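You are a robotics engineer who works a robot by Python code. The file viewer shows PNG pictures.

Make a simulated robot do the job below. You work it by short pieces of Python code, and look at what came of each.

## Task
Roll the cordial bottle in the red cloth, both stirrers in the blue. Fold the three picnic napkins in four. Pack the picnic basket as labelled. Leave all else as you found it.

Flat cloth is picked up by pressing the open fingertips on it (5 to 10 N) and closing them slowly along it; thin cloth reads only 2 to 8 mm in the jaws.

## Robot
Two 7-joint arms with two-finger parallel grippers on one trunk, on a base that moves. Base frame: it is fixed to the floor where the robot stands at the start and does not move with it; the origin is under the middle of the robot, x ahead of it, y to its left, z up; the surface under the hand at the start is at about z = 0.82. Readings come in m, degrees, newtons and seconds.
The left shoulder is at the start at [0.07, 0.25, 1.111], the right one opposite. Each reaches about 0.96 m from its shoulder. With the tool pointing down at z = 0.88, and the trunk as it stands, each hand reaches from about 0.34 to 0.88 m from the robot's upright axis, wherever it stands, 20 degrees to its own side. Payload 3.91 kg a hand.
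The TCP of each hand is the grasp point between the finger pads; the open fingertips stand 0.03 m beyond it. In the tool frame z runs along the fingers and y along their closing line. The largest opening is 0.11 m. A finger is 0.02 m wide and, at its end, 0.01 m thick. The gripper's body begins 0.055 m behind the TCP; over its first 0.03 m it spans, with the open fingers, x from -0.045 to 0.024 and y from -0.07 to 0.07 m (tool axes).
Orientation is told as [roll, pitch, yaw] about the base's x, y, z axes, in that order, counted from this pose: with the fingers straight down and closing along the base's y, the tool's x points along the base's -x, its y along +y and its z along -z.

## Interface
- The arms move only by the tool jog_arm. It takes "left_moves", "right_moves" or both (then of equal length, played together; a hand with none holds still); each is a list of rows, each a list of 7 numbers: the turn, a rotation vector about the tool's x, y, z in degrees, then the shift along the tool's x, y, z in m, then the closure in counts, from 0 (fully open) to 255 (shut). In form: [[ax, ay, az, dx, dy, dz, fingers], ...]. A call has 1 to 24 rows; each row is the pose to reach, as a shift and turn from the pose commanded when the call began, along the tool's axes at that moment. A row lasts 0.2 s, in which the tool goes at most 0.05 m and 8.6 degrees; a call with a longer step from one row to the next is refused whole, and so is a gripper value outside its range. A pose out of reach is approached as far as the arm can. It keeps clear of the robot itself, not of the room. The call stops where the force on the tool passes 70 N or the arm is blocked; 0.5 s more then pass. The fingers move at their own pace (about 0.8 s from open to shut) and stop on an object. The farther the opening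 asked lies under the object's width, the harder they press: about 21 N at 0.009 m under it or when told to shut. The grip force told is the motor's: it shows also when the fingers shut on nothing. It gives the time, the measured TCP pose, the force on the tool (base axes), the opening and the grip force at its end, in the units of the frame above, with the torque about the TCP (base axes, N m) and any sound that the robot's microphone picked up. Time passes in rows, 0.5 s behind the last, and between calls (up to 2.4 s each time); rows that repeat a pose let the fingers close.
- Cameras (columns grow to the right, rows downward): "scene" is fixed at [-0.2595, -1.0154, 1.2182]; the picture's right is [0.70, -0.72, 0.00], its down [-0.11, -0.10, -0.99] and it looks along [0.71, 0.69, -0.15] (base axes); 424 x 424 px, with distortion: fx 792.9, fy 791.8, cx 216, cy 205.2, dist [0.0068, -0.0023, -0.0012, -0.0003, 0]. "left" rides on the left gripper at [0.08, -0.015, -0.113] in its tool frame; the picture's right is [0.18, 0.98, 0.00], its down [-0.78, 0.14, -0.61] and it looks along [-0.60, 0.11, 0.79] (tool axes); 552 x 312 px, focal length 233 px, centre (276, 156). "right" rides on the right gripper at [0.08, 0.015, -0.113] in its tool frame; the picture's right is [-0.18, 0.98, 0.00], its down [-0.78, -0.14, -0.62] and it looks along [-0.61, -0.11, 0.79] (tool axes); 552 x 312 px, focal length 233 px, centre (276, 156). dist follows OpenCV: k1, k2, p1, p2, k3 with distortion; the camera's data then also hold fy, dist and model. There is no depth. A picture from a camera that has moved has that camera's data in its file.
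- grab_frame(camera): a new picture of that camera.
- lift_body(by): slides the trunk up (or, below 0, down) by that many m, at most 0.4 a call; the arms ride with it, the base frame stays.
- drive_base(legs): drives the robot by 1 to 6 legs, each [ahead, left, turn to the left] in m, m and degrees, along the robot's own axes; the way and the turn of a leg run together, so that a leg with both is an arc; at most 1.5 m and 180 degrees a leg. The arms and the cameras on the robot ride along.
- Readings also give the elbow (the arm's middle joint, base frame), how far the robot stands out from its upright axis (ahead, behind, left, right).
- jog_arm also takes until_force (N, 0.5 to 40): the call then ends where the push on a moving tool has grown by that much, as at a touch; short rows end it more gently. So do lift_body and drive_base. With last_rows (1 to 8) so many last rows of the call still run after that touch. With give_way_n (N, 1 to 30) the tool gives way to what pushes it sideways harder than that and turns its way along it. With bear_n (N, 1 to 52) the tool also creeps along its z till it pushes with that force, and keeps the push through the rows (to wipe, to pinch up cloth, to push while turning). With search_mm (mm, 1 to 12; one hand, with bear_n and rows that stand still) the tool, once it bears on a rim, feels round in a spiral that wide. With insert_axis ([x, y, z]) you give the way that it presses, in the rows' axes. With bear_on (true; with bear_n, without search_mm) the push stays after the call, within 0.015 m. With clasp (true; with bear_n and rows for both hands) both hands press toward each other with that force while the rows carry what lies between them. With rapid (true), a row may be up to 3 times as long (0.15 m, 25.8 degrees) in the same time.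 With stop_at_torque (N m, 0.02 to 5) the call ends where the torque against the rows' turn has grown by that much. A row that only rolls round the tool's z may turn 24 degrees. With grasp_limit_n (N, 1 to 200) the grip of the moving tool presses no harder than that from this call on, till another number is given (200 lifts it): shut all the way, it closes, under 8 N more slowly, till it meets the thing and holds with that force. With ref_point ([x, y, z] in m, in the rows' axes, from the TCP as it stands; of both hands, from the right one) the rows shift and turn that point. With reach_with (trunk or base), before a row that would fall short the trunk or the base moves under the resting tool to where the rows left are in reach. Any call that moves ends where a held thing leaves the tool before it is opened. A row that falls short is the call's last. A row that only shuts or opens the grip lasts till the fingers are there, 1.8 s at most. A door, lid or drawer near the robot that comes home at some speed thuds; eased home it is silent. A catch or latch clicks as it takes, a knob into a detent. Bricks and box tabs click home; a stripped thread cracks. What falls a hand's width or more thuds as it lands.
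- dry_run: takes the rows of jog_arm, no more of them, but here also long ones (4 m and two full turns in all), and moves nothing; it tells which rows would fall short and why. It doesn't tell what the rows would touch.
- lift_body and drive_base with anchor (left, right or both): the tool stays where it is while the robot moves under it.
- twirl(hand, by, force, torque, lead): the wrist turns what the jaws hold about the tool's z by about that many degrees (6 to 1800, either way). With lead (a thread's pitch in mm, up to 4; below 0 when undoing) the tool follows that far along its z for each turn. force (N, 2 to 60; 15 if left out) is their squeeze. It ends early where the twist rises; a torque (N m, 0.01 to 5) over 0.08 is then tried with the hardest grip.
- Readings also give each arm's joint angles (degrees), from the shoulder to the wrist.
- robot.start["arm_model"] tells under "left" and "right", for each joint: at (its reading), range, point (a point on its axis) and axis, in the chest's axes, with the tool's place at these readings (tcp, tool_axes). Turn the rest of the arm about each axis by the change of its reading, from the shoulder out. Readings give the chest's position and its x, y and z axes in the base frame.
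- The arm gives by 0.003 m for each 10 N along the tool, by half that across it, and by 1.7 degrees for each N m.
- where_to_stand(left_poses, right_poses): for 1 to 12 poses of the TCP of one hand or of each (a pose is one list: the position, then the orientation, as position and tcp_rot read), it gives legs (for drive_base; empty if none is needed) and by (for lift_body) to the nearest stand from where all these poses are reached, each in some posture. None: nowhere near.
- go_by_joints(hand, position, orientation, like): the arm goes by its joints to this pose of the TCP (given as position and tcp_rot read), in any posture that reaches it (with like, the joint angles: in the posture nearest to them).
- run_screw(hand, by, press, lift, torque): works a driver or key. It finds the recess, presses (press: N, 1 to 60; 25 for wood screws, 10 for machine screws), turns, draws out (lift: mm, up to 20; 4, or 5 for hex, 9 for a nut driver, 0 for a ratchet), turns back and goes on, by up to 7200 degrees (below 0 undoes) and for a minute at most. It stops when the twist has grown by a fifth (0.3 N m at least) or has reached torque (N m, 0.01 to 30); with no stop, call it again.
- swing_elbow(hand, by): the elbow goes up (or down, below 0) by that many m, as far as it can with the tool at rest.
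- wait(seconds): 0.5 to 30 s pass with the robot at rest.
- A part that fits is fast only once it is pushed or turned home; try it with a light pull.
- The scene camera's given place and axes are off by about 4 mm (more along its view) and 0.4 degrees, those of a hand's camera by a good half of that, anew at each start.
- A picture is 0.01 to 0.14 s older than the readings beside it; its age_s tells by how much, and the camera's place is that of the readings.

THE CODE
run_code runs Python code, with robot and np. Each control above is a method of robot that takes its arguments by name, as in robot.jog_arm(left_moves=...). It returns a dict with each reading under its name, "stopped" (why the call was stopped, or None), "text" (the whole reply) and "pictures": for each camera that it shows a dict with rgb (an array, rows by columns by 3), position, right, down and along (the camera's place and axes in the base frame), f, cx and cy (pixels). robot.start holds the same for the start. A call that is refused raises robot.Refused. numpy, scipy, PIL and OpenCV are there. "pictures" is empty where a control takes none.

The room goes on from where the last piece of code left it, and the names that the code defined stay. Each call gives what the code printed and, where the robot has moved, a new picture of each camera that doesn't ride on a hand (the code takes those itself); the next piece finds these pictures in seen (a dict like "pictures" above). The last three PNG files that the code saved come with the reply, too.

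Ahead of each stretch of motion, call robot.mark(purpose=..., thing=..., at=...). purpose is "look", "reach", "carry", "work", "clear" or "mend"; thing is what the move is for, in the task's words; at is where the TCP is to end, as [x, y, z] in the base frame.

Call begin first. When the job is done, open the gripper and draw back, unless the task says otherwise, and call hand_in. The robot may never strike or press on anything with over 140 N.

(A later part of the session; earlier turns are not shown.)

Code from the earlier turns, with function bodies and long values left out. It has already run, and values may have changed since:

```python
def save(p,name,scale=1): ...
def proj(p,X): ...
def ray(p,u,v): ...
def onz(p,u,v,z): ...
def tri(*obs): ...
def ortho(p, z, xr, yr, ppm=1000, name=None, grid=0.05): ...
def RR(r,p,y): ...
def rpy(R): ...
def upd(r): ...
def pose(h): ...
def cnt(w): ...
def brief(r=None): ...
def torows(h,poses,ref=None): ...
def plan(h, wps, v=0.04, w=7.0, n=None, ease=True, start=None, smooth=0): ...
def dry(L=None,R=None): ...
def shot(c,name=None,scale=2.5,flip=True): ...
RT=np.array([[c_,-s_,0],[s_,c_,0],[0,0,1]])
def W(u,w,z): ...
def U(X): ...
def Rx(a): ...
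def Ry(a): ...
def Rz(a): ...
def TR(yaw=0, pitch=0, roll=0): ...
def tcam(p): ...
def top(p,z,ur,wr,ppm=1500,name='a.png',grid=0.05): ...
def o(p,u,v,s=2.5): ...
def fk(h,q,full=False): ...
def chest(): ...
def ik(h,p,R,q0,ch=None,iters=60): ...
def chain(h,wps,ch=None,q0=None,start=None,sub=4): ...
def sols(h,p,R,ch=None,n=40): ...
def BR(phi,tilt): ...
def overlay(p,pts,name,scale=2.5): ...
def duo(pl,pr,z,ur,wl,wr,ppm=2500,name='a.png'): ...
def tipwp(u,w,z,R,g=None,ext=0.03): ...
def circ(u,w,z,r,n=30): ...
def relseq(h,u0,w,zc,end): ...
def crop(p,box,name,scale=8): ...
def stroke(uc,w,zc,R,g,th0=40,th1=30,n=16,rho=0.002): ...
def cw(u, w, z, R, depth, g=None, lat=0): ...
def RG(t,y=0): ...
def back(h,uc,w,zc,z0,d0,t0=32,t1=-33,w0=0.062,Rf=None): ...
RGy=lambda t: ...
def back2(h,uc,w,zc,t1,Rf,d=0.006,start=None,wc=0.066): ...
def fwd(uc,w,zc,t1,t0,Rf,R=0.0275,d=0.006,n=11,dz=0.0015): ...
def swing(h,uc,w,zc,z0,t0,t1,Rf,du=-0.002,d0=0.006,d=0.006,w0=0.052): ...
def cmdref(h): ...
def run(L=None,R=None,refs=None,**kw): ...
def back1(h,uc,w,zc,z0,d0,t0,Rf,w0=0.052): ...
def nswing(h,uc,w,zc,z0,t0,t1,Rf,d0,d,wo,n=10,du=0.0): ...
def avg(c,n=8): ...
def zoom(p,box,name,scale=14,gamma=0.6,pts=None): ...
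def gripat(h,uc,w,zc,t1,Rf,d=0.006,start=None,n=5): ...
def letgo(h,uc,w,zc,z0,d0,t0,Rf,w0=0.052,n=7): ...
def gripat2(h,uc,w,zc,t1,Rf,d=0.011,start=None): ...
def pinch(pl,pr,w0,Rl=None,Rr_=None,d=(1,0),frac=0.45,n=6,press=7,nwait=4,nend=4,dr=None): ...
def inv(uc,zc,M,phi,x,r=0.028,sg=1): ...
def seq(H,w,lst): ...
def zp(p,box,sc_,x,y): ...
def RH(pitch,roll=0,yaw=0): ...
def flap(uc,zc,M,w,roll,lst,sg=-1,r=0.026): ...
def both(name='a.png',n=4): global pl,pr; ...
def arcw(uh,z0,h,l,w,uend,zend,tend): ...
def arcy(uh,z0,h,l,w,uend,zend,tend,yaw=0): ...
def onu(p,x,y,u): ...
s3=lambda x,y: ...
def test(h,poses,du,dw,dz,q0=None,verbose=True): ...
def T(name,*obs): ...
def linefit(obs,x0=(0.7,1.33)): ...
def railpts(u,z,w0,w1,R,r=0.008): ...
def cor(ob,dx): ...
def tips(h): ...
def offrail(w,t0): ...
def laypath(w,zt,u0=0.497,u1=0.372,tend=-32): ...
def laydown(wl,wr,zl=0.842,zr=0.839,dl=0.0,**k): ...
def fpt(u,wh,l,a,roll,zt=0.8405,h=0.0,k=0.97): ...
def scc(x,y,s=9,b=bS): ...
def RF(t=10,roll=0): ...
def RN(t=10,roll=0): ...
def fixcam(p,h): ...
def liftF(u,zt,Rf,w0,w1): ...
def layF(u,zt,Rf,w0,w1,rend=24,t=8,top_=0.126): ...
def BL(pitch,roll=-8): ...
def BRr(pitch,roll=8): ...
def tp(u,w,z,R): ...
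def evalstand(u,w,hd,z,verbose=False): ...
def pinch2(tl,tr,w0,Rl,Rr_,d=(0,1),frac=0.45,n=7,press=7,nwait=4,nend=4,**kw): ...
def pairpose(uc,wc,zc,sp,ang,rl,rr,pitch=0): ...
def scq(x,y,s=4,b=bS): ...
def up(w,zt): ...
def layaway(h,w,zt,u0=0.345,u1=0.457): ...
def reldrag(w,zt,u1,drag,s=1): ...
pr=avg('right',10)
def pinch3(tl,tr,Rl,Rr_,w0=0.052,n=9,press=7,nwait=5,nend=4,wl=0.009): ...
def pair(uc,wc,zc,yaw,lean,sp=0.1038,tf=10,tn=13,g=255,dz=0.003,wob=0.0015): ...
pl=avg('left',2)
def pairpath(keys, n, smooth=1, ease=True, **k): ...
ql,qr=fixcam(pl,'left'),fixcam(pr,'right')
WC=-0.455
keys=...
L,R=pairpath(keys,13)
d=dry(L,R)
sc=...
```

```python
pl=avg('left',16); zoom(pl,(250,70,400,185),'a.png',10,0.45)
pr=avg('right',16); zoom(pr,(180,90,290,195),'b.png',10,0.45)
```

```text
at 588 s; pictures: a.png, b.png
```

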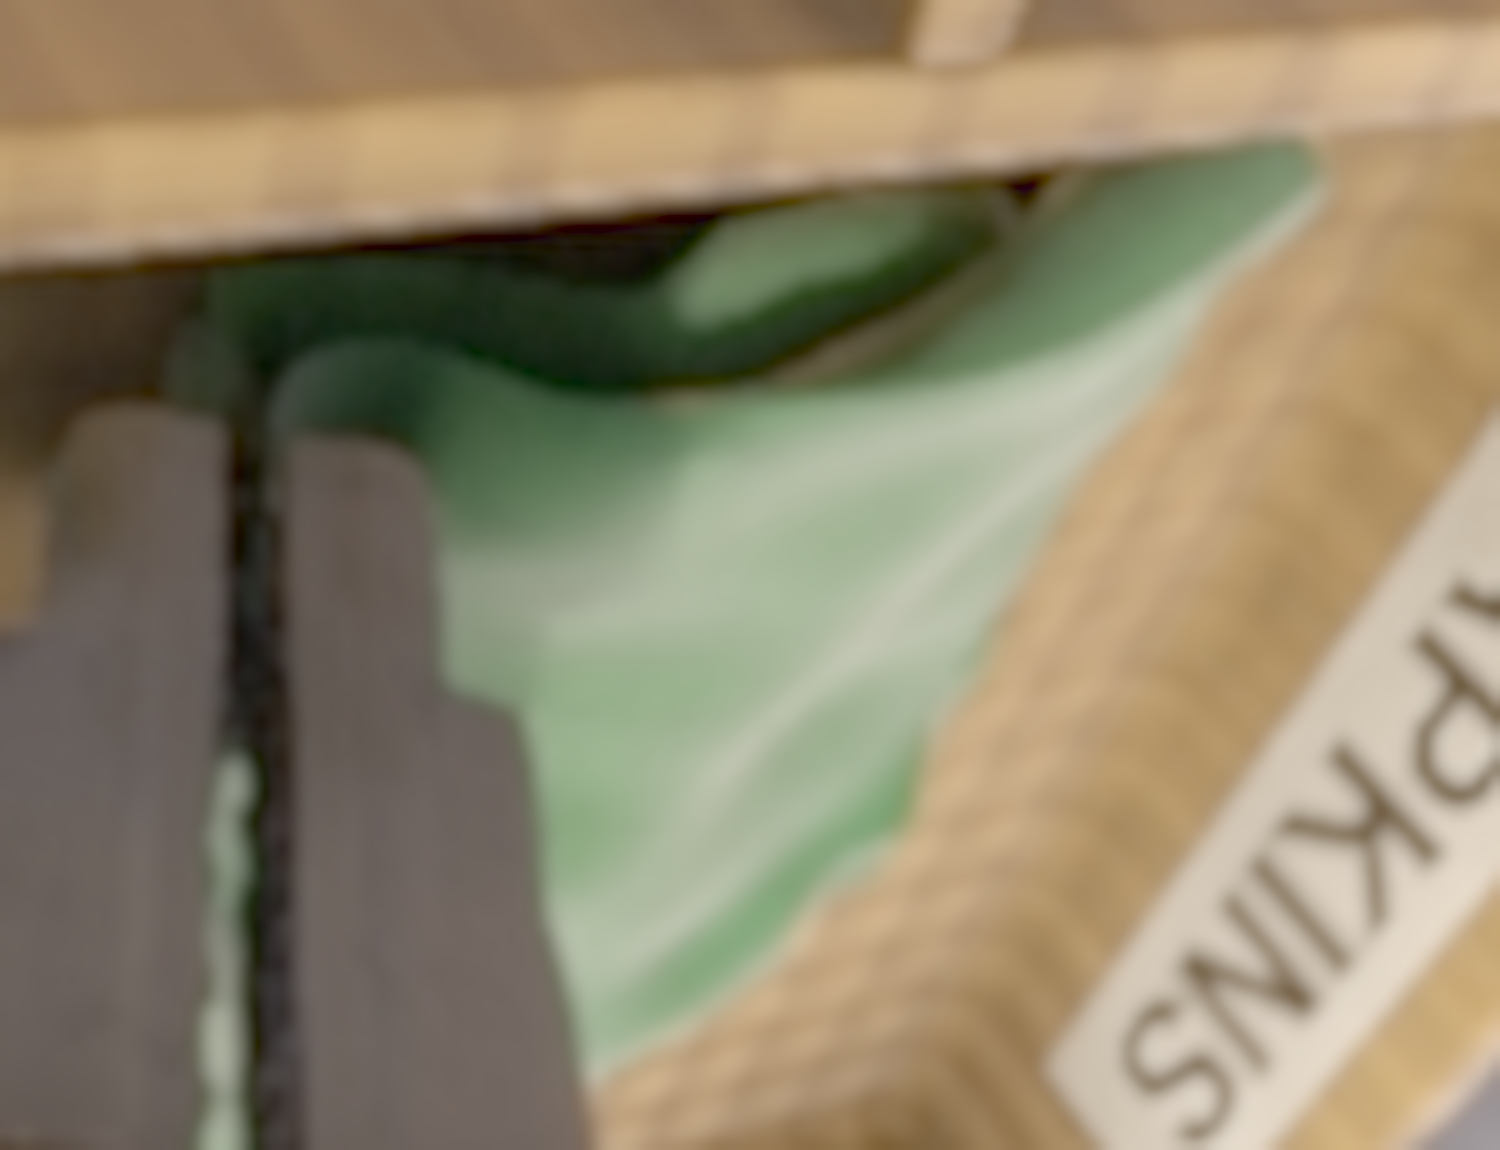

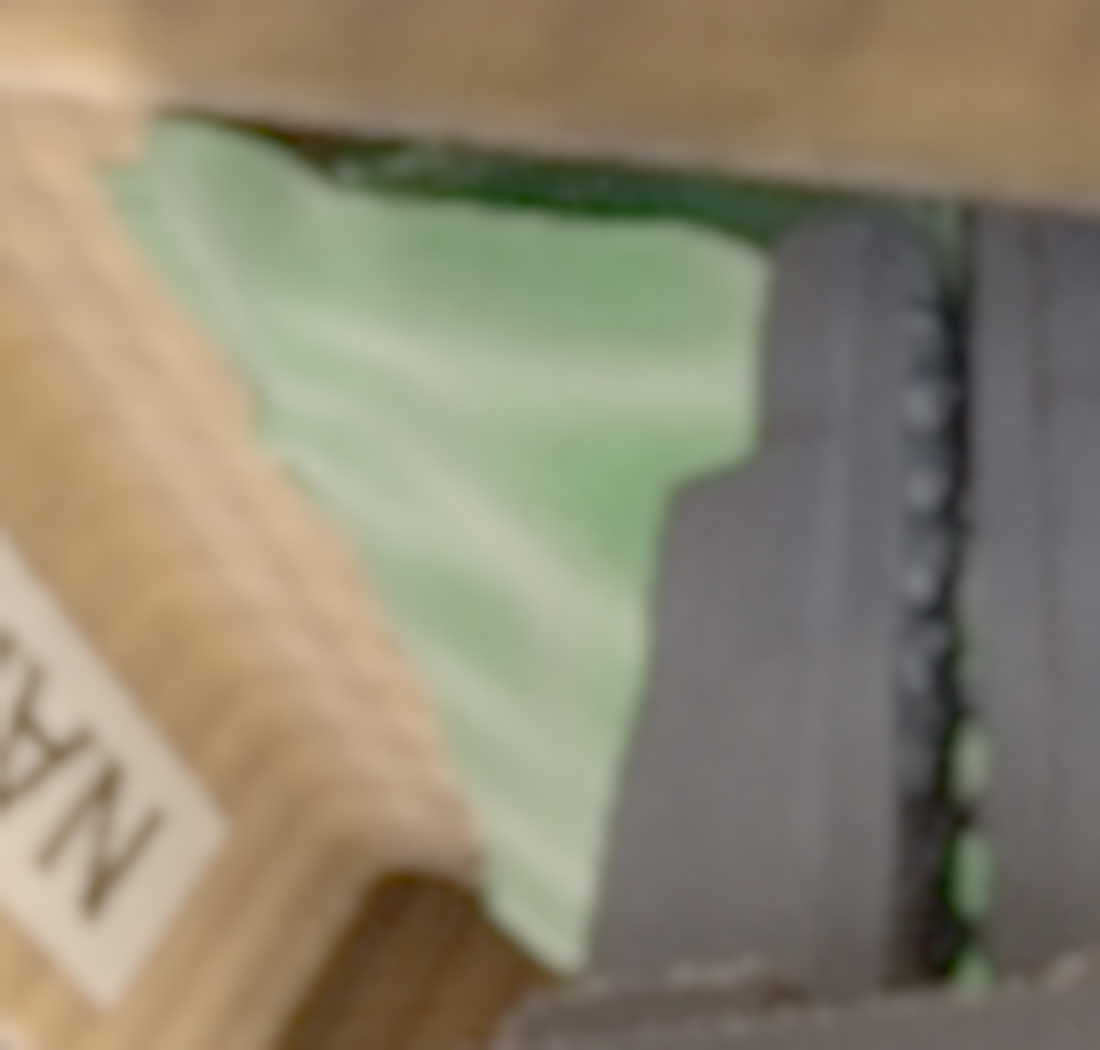

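```python
ql=fixcam(pl,'left'); qr=fixcam(pr,'right')
print(U(ql['position']),U(qr['position']))
for nm,(x,y),zs in[('lower end',(1000,220),(0.849,0.856,0.863)),('lower blob',(680,300),(0.849,0.856,0.863)),('lower start',(220,280),(0.85,0.856)),('upper end',(1320,180),(0.865,0.875,0.885)),('far right',(600,1080),(0.85,0.86))]:
    print(nm,[U(onz(*zp(ql,(250,70),10,x,y),z)).round(3) for z in zs])
for nm,(x,y),zs in[('upper right corner',(160,120),(0.85,0.86)),('second',(105,175),(0.85,0.86)),('lower',(330,170),(0.85,0.855))]:
    print(nm,[U(onz(*zp(qr,(180,90),10,x,y),z)).round(3) for z in zs])
```

```text
[ 0.5471 -0.3018  0.9743] [ 0.5483 -0.6162  0.9656]
lower end [array([ 0.69 , -0.398,  0.849]), array([ 0.682, -0.392,  0.856]), array([ 0.674, -0.387,  0.863])]
lower blob [array([ 0.66 , -0.403,  0.849]), array([ 0.653, -0.397,  0.856]), array([ 0.647, -0.391,  0.863])]
lower start [array([ 0.617, -0.396,  0.85 ]), array([ 0.614, -0.391,  0.856])]
upper end [array([ 0.704, -0.385,  0.865]), array([ 0.689, -0.377,  0.875]), array([ 0.675, -0.37 ,  0.885])]
far right [array([ 0.692, -0.519,  0.85 ]), array([ 0.68 , -0.502,  0.86 ])]
upper right corner [array([ 0.696, -0.503,  0.85 ]), array([ 0.683, -0.513,  0.86 ])]
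second [array([ 0.707, -0.495,  0.85 ]), array([ 0.693, -0.506,  0.86 ])]
lower [array([ 0.679, -0.5  ,  0.85 ]), array([ 0.673, -0.505,  0.855])]
at 588 s; pictures: none, as the robot has not moved
```

```python
def relpair(u,w,z,lean=-25,op=0.015,**k):
    ks=[(0,0,op*0.7),(0,0,op),(0,0,op),(-0.007,0.002,op),(-0.015,0.007,op),(-0.022,0.015,op),(-0.029,0.027,op),(-0.036,0.045,op),(-0.043,0.07,op),(-0.05,0.095,0.02),(-0.054,0.11,0.024)]
    P=[pair(u+a,w,z+b,90,lean,g=cnt(o_),**k) for a,b,o_ in ks]
    return [p[0] for p in P],[p[1] for p in P]
L,R=relpair(0.613,WC,0.862)
d=dry(L,R)
if 'every row' in d['text']:
    robot.mark(purpose='clear',thing='green napkin',at=list(map(float,R[-1][0])))
    run(L,R)
    both('a.png',6)
    duo(fixcam(pl,'left'),fixcam(pr,'right'),0.853,(0.54,0.77),(-0.57,-0.34),(-0.57,-0.34),3000,'b.png')
```

```text
every row is in reach
t 591.4 stopped: None
  left [0.6203, -0.2676, 1.002] [25.3, -9.2, -81.3] F [-0.6, 0.2, 0.2] T [-0.01, -0.05, -0.02] open 0.0241 ff 0.1 j [61.4, 10.1, -83.6, 83.9, -141.9, 74.5, 173.1] elb [0.3802, 0.086, 1.196]
  right [0.6457, -0.381, 0.998] [-25.7, -11.6, 108.5] F [0.8, -0.2, 0.5] T [0.04, 0.13, 0.02] open 0.0238 ff 0.0 j [54.7, 42.5, -72.8, 95.0, 56.7, -57.4, -49.5] elb [0.3429, -0.726, 1.212]
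at 591 s; pictures: scene, a.png, b.png
```

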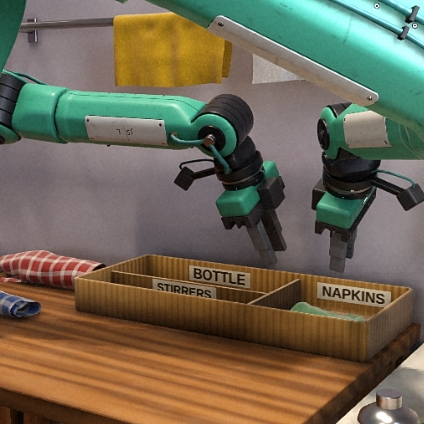

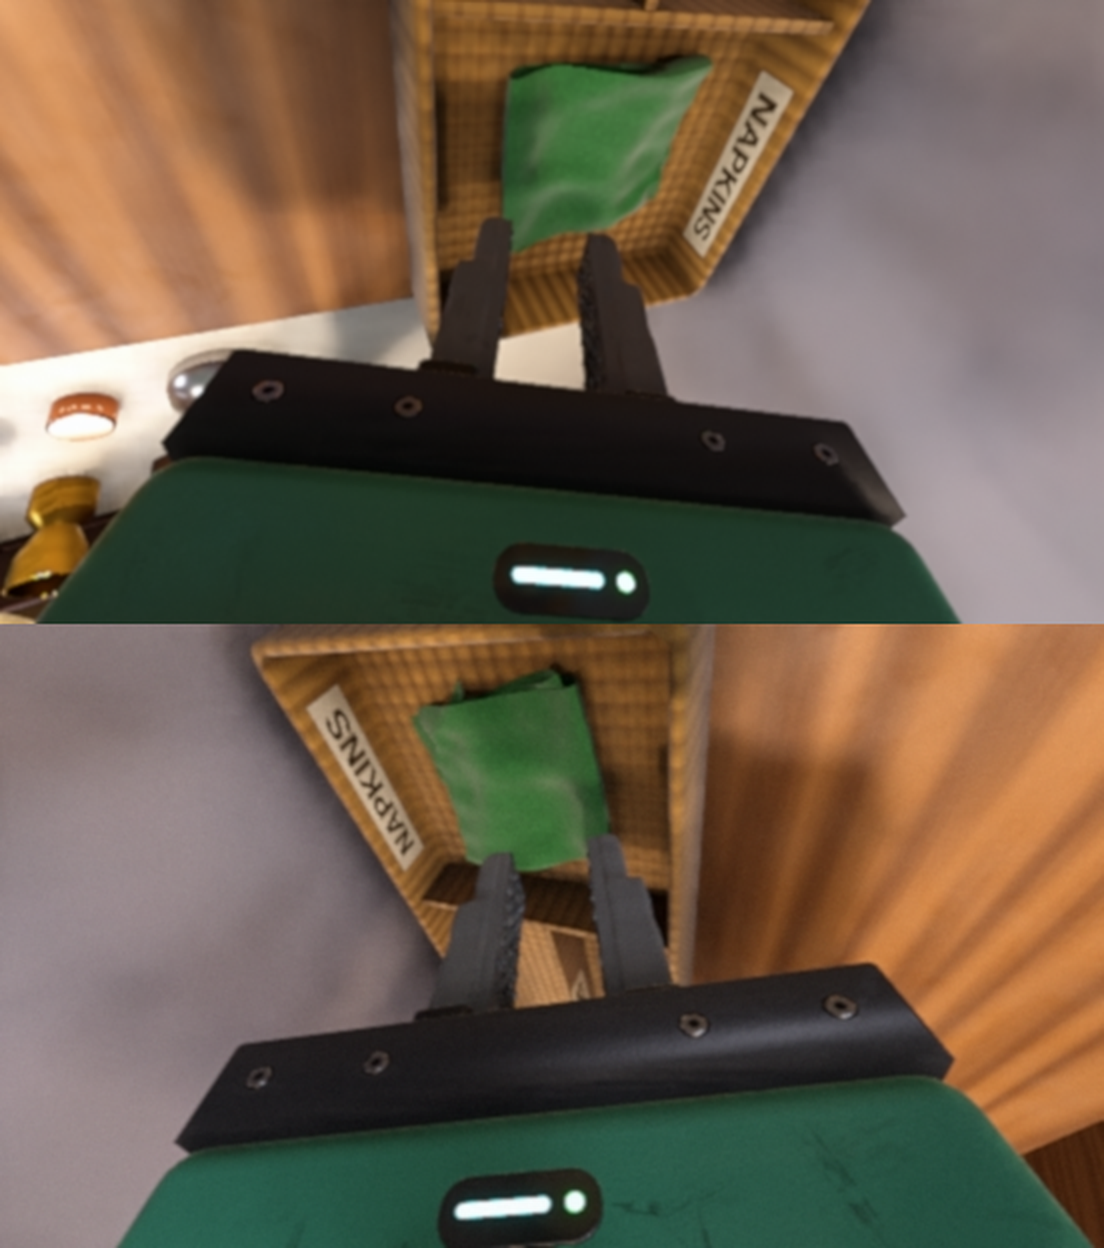

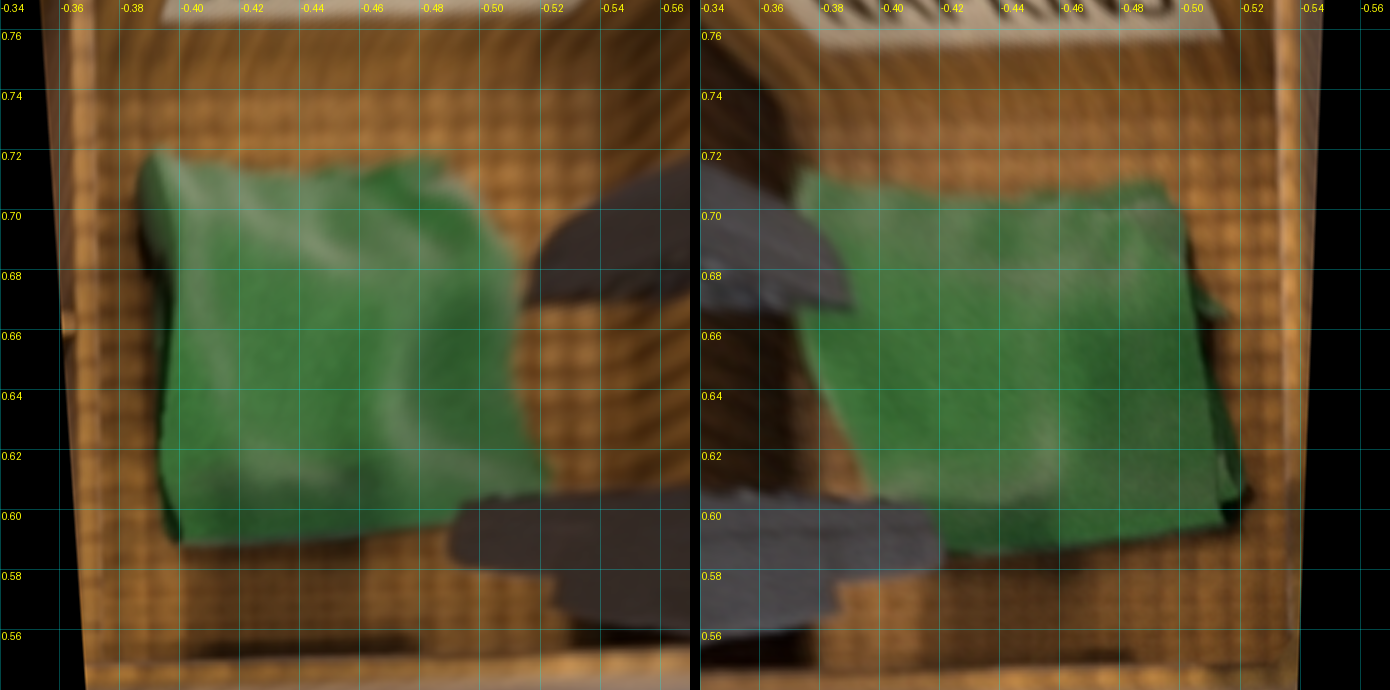

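```python
pr=avg('right',24); zoom(pr,(195,12,315,130),'a.png',11,0.55)
zoom(pr,(200,15,300,65),'b.png',16,0.55)
pl=avg('left',16); zoom(pl,(245,18,365,130),'c.png',11,0.55)
```

```text
at 591 s; pictures: a.png, b.png, c.png
```

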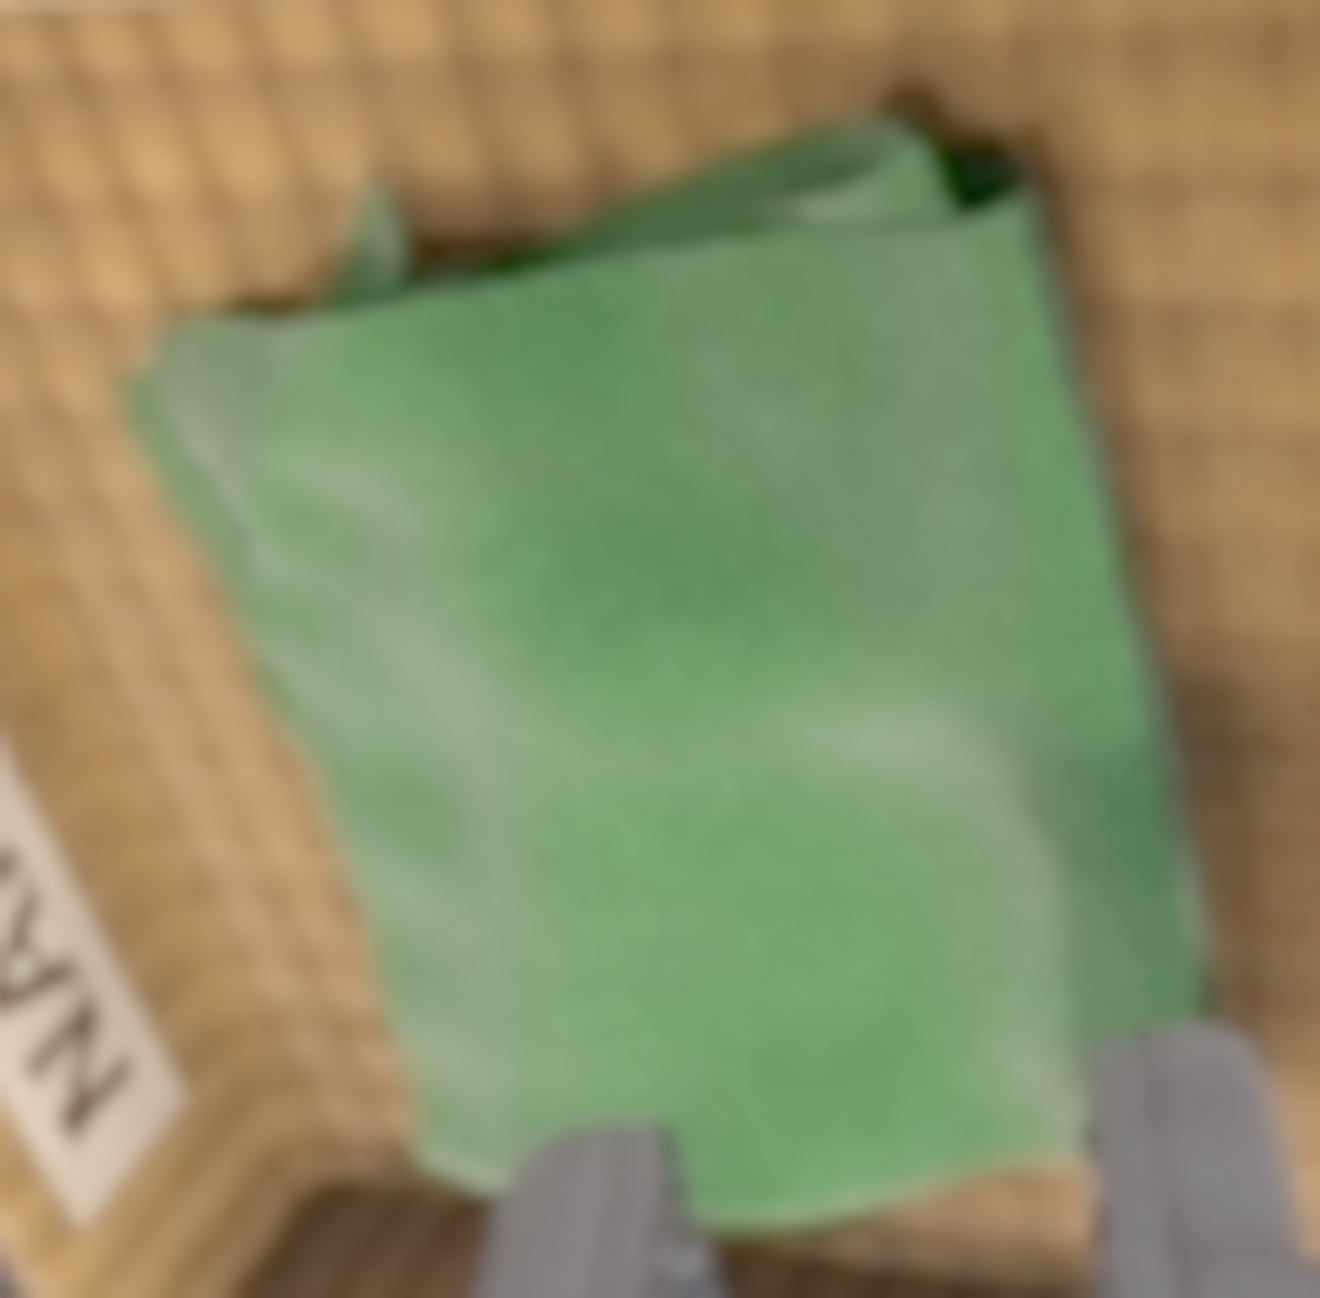

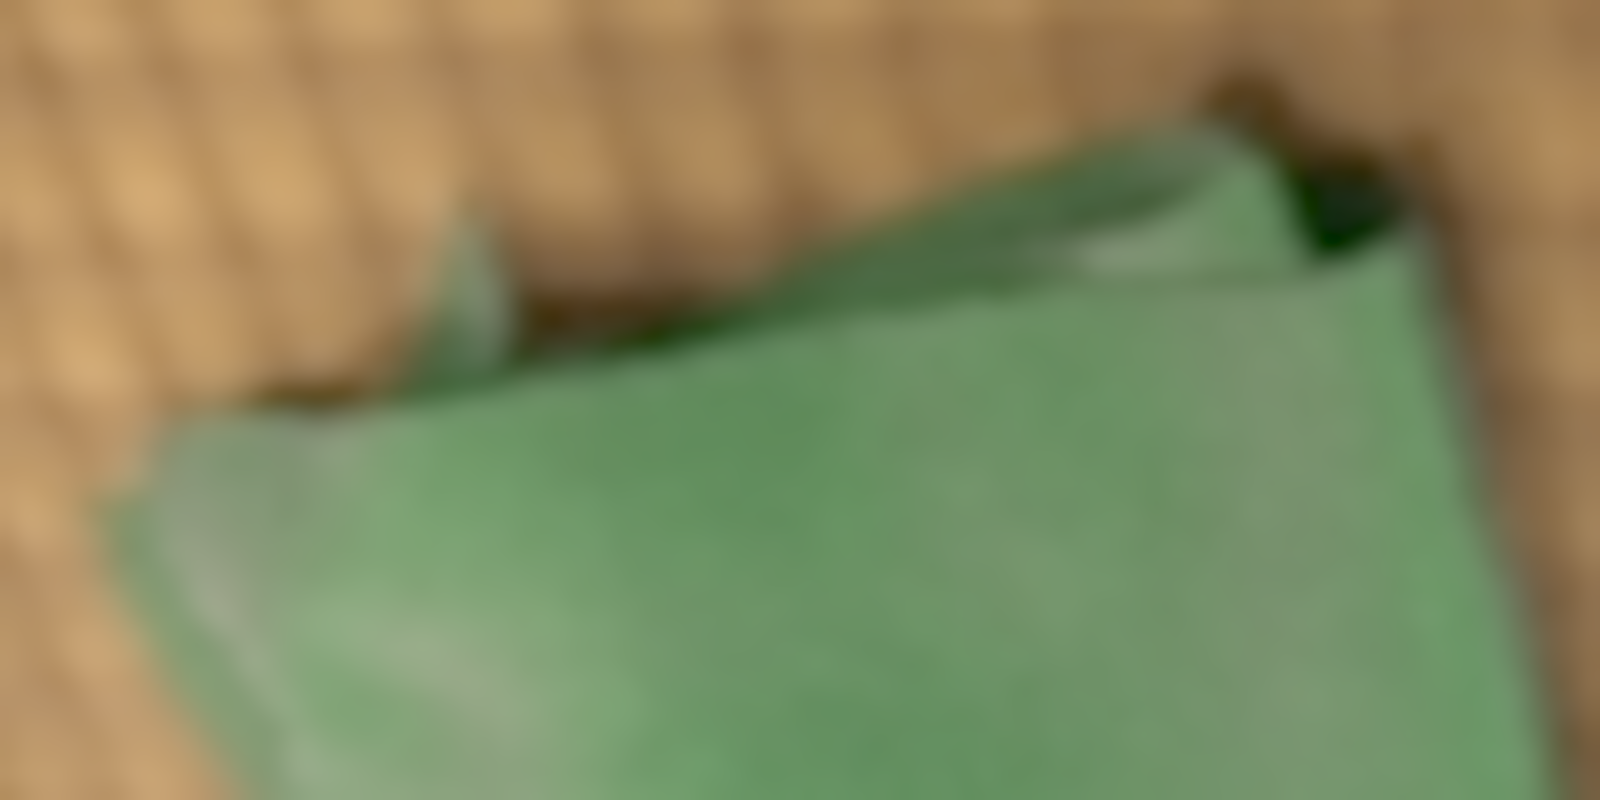

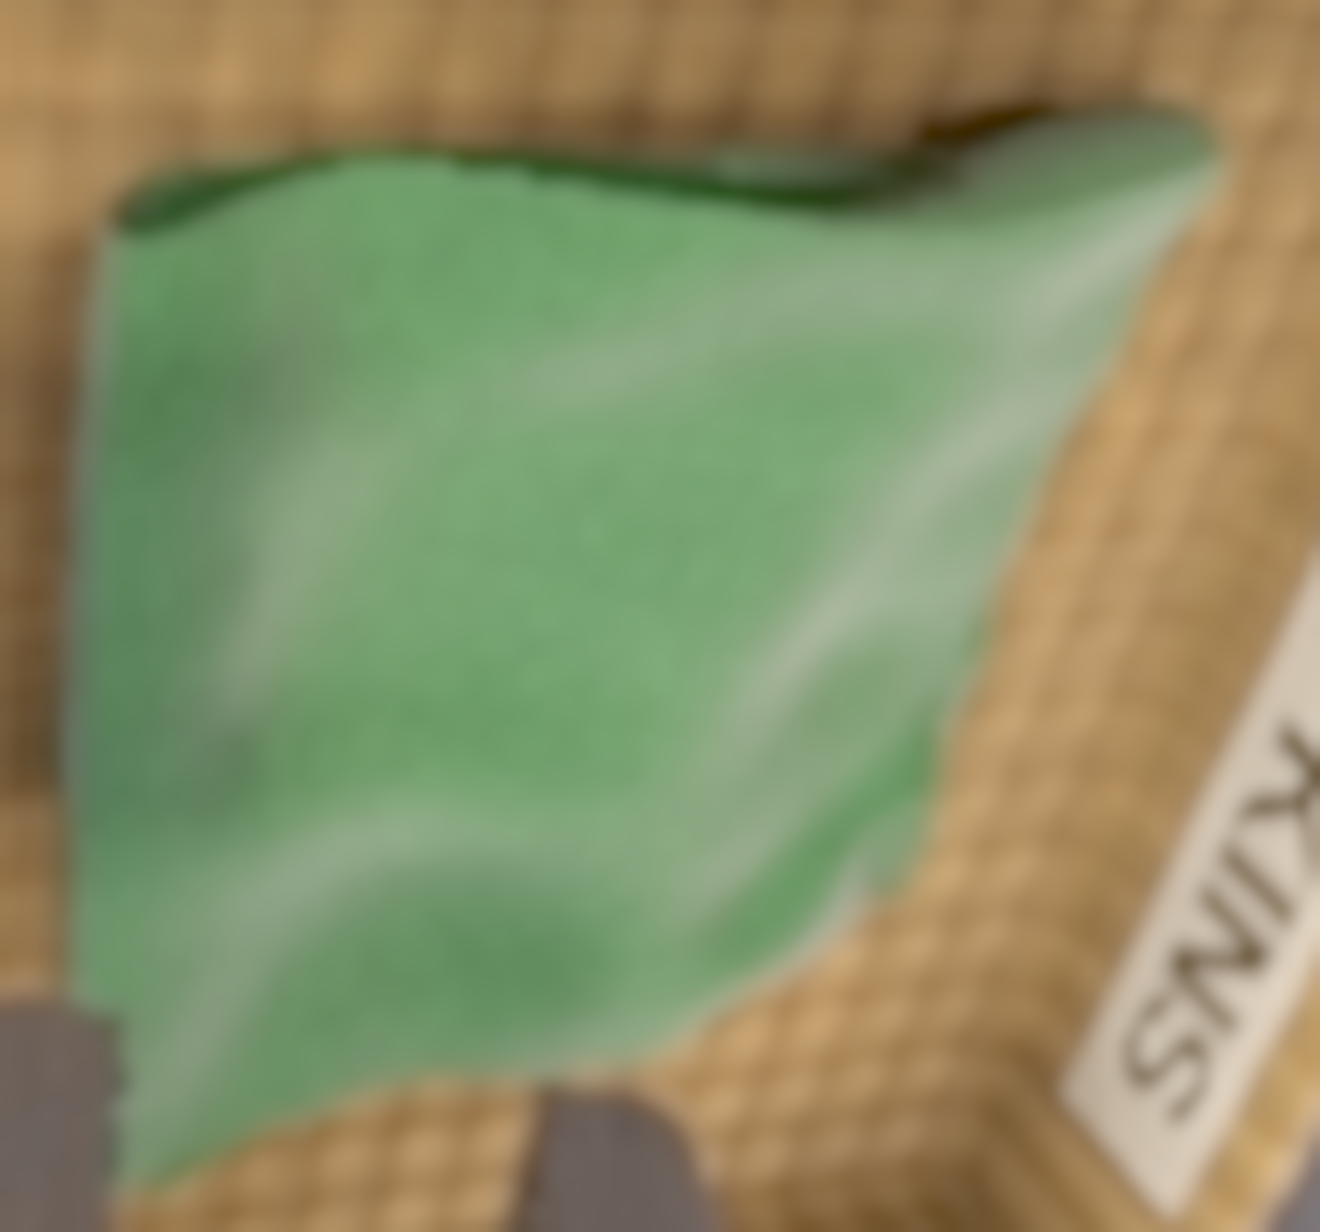

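```python
def PB(lean,t): 
    Q=Ry(lean)@Rz(90); return RT@Q@RT.T@RF(t),RT@Q@RT.T@RN(t)
Bl,Br=PB(-5,6)
L=plan('left',[tipwp(0.585,-0.408,0.92,PB(-12,8)[0],cnt(0.034)),tipwp(0.595,-0.410,0.878,Bl,cnt(0.036))],n=7,smooth=1)
R=plan('right',[tipwp(0.59,-0.506,0.917,PB(-12,9)[1],cnt(0.034)),tipwp(0.602,-0.505,0.875,Br,cnt(0.036))],n=7,smooth=1)
d=dry(L,R)
if 'every row' in d['text']:
    robot.mark(purpose='mend',thing='green napkin',at=list(map(float,W(0.617,-0.505,0.88))))
    run(L,R); print(tips('left'),tips('right'))
    both('a.png',8)
    duo(fixcam(pl,'left'),fixcam(pr,'right'),0.853,(0.54,0.74),(-0.50,-0.35),(-0.56,-0.41),4000,'b.png')
```

```text
every row is in reach
t 593.2 stopped: None
  left [0.6677, -0.2676, 0.9069] [5.3, -5.7, -78.2] F [0.2, 0.2, 0.4] T [0.0, 0.03, -0.01] open 0.0343 ff 0.0 j [59.4, -2.6, -79.1, 47.7, -122.6, 70.3, 149.0] elb [0.381, -0.003, 1.1851]
  right [0.6964, -0.3638, 0.9046] [-4.8, -6.3, 103.3] F [0.6, -0.3, 0.4] T [0.05, 0.09, 0.01] open 0.0343 ff 0.1 j [58.7, 24.1, -77.4, 61.6, 68.4, -68.5, -62.4] elb [0.4008, -0.61, 1.195]
[ 0.5953 -0.4109  0.8772] [ 0.6019 -0.5047  0.8749]
at 593 s; pictures: scene, a.png, b.png
```

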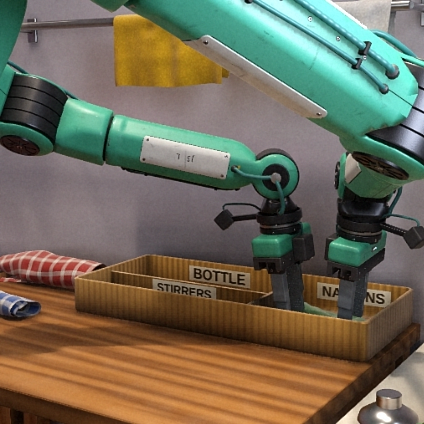

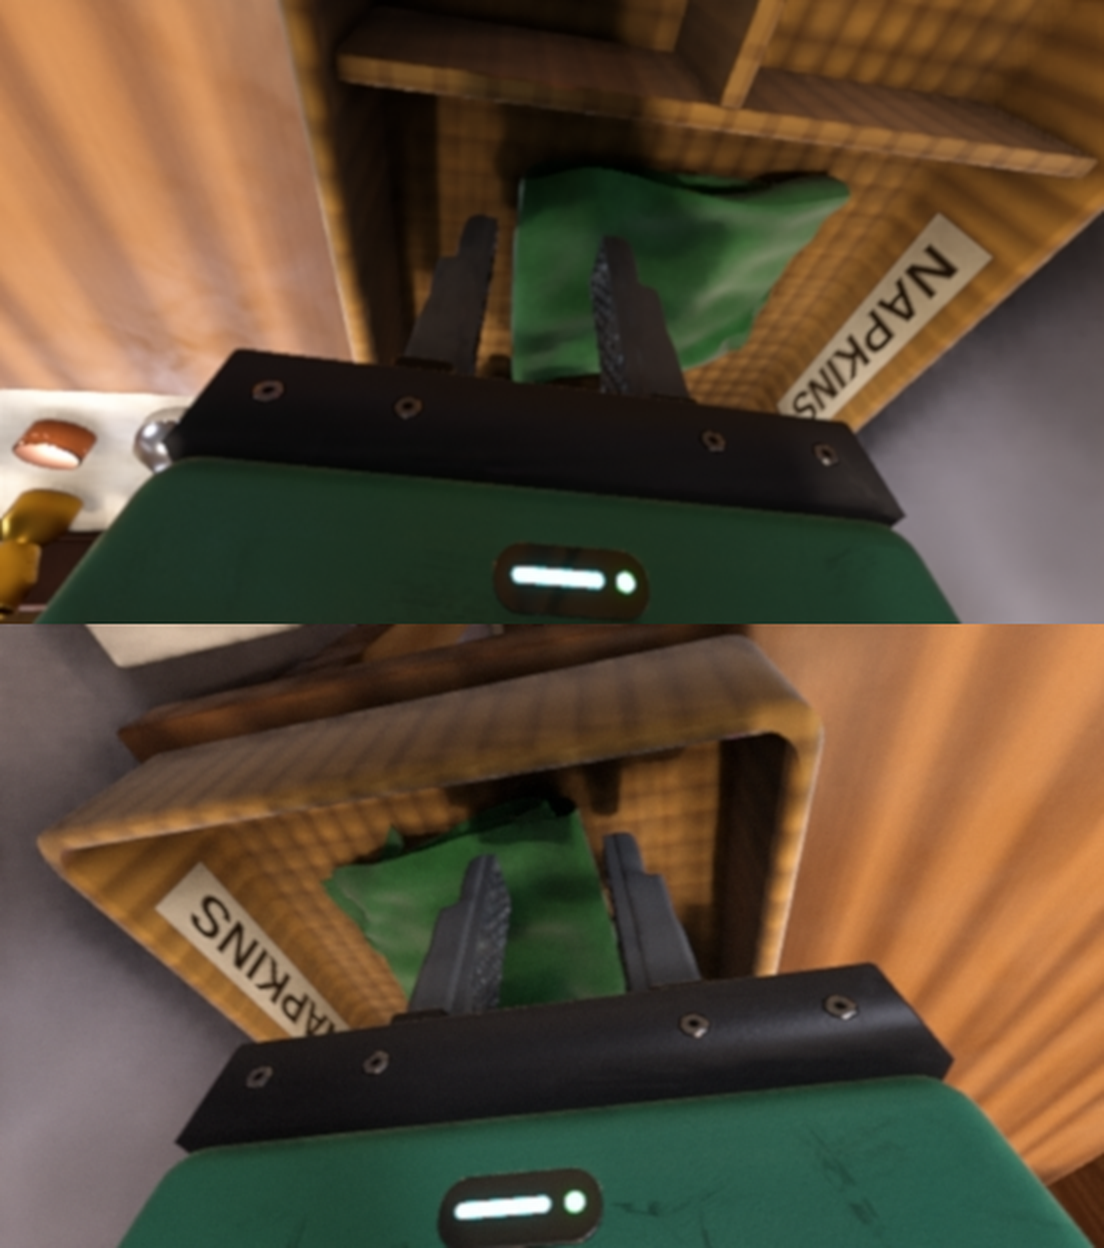

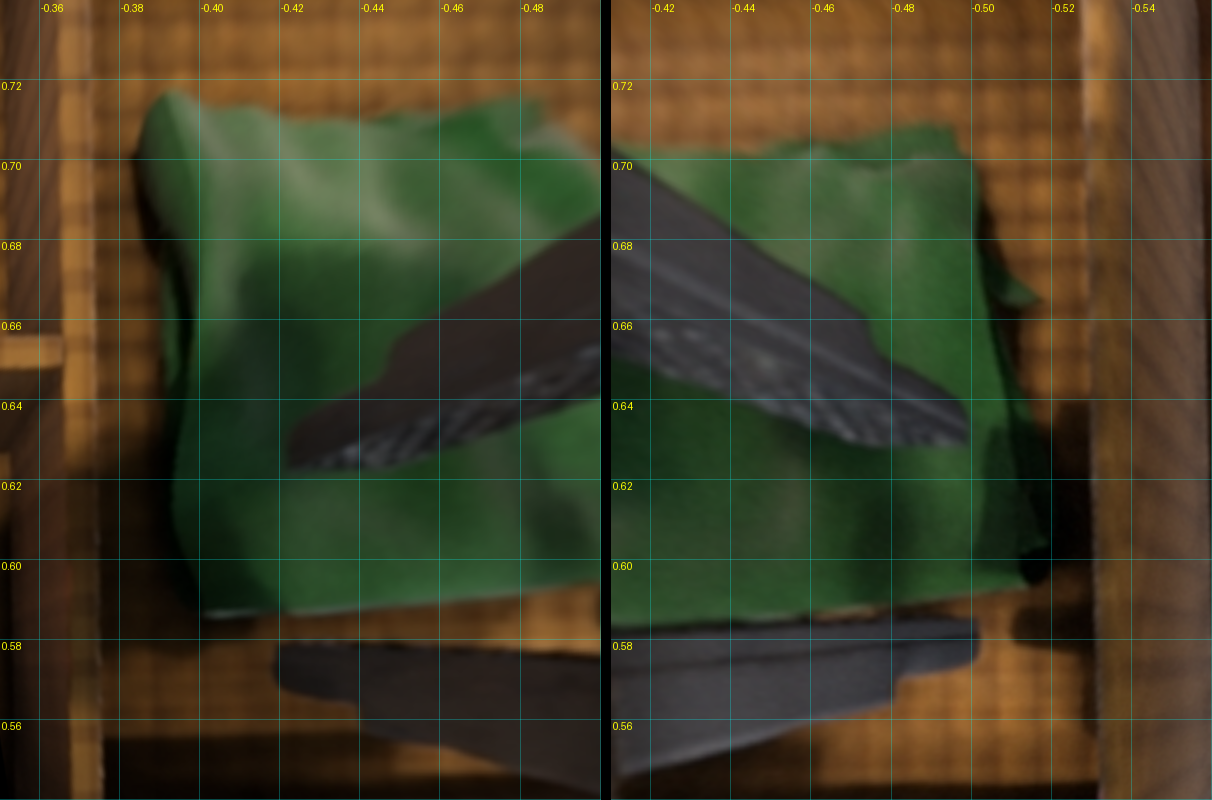

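```python
def scoop(p,R,w0,s=1,n=6,nwait=6,nend=4,wl=0.009):
    p=np.array(p,float); Q=[tipwp(*p,R,cnt(w0))]*nwait
    ws=np.linspace(w0,wl,n+1); st=ws[0]-ws[1]
    for w in ws[1:]: Q.append(tipwp(*(p+np.array([s*0.47*(w0-w-0.4*st),0,0])),R,cnt(w)))
    return Q+[tipwp(*(p+np.array([s*0.47*(w0-0.004),0,0])),R,255)]*nend
L=plan('left',[tipwp(0.594,-0.410,0.857,Bl,cnt(0.036))],n=3); R=plan('right',[tipwp(0.602,-0.503,0.854,Br,cnt(0.036))],n=3)
run(L,R,quiet=True)
run(scoop((0.594,-0.410,0.856),Bl,0.036),scoop((0.602,-0.503,0.853),Br,0.036),bear_n=5)
print(tips('left'),tips('right'))
both('a.png',8)
```

```text
t 597.6 stopped: None
  left [0.6813, -0.2645, 0.8788] [4.9, -5.7, -78.0] F [-1.0, -0.7, 4.5] T [0.05, -0.04, 0.01] open 0.0033 ff 6.7 j [58.8, -7.0, -78.6, 36.1, -121.3, 66.1, 142.8] elb [0.378, -0.0341, 1.1839]
  right [0.7118, -0.3573, 0.8737] [-5.3, -5.8, 103.0] F [0.0, -0.3, 4.6] T [0.07, 0.05, 0.02] open 0.0089 ff 20.9 j [57.7, 19.1, -77.0, 51.9, 67.8, -65.5, -66.7] elb [0.4049, -0.577, 1.183]
[ 0.609  -0.4108  0.8491] [ 0.6186 -0.502   0.844 ]
at 598 s; pictures: scene, a.png
```

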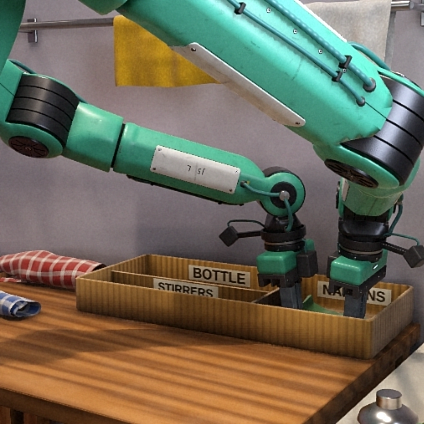

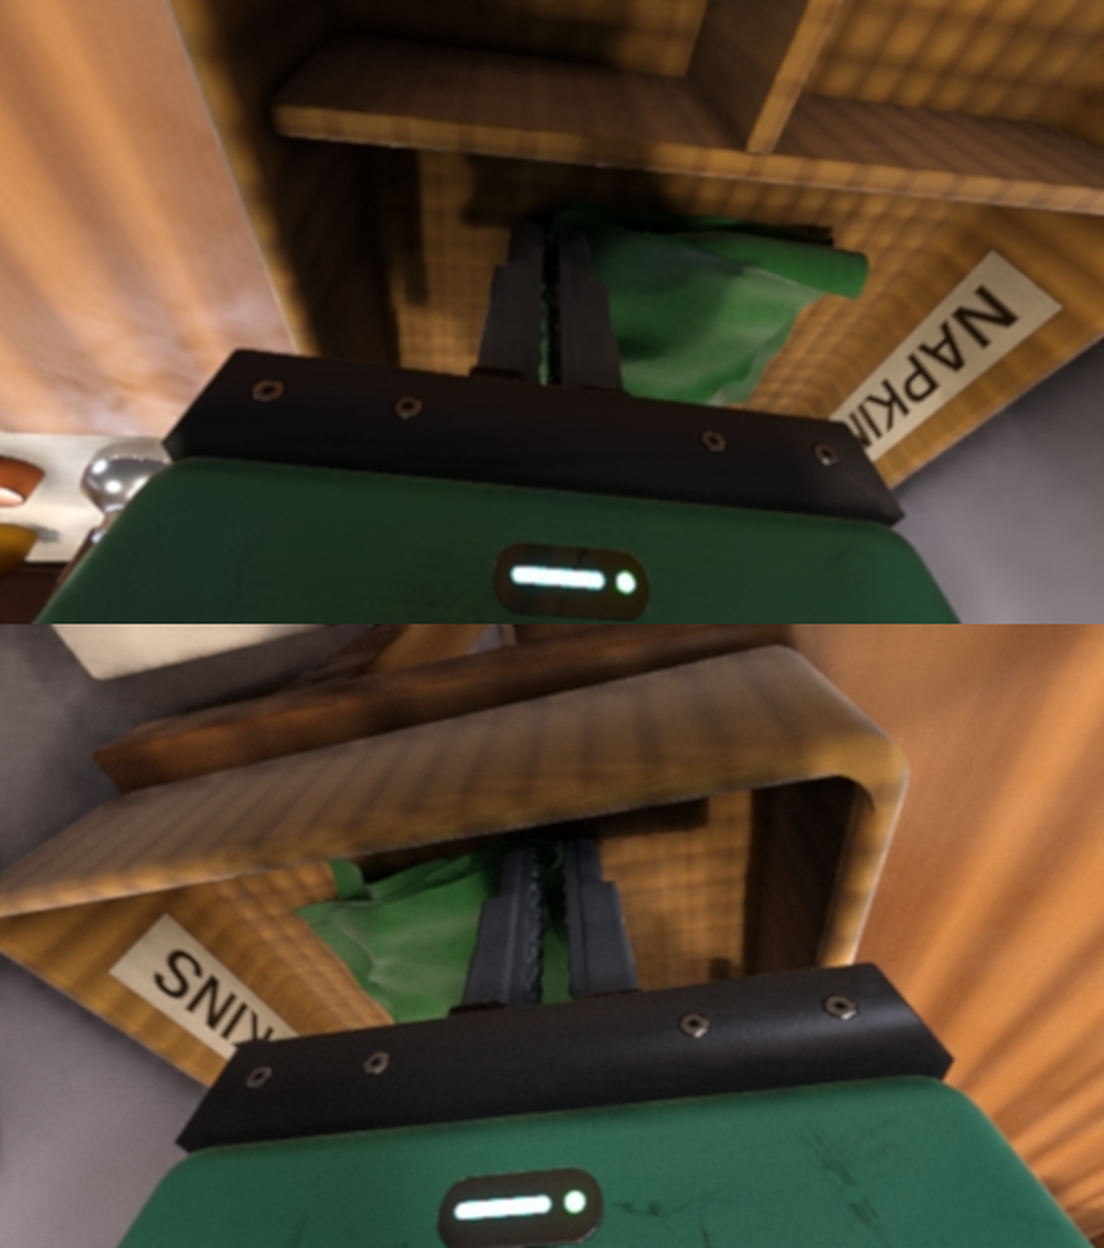

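```python
L=plan('left',[tipwp(0.612,-0.4105,0.875,Bl,255),tipwp(0.635,-0.4105,0.94,Bl,255),tipwp(0.625,-0.4105,1.012,Bl,255)],n=12,smooth=1)
R=plan('right',[tipwp(0.620,-0.5025,0.871,Br,255),tipwp(0.637,-0.503,0.936,Br,255),tipwp(0.625,-0.5035,1.008,Br,255)],n=12,smooth=1)
run(L,R); print(tips('left'),tips('right'))
both('a.png',4)
sc=avg('scene',8); zoom(sc,(240,180,424,370),'c.png',6,0.6)
```

```text
t 600.4 stopped: None
  left [0.6973, -0.2592, 1.0416] [5.1, -6.1, -78.0] F [0.0, -0.9, 0.1] T [0.01, -0.03, 0.01] open 0.003 ff 5.8 j [68.9, 0.4, -74.9, 55.3, -117.3, 81.5, 150.5] elb [0.4102, 0.0209, 1.2451]
  right [0.7182, -0.3581, 1.0377] [-5.1, -6.0, 103.3] F [0.2, 0.5, 0.2] T [0.07, 0.08, 0.02] open 0.0089 ff 20.8 j [67.4, 26.4, -73.5, 69.0, 71.4, -80.5, -59.2] elb [0.422, -0.6241, 1.249]
[ 0.6259 -0.4094  1.0119] [ 0.6245 -0.5041  1.008 ]
at 601 s; pictures: scene, a.png, c.png
```

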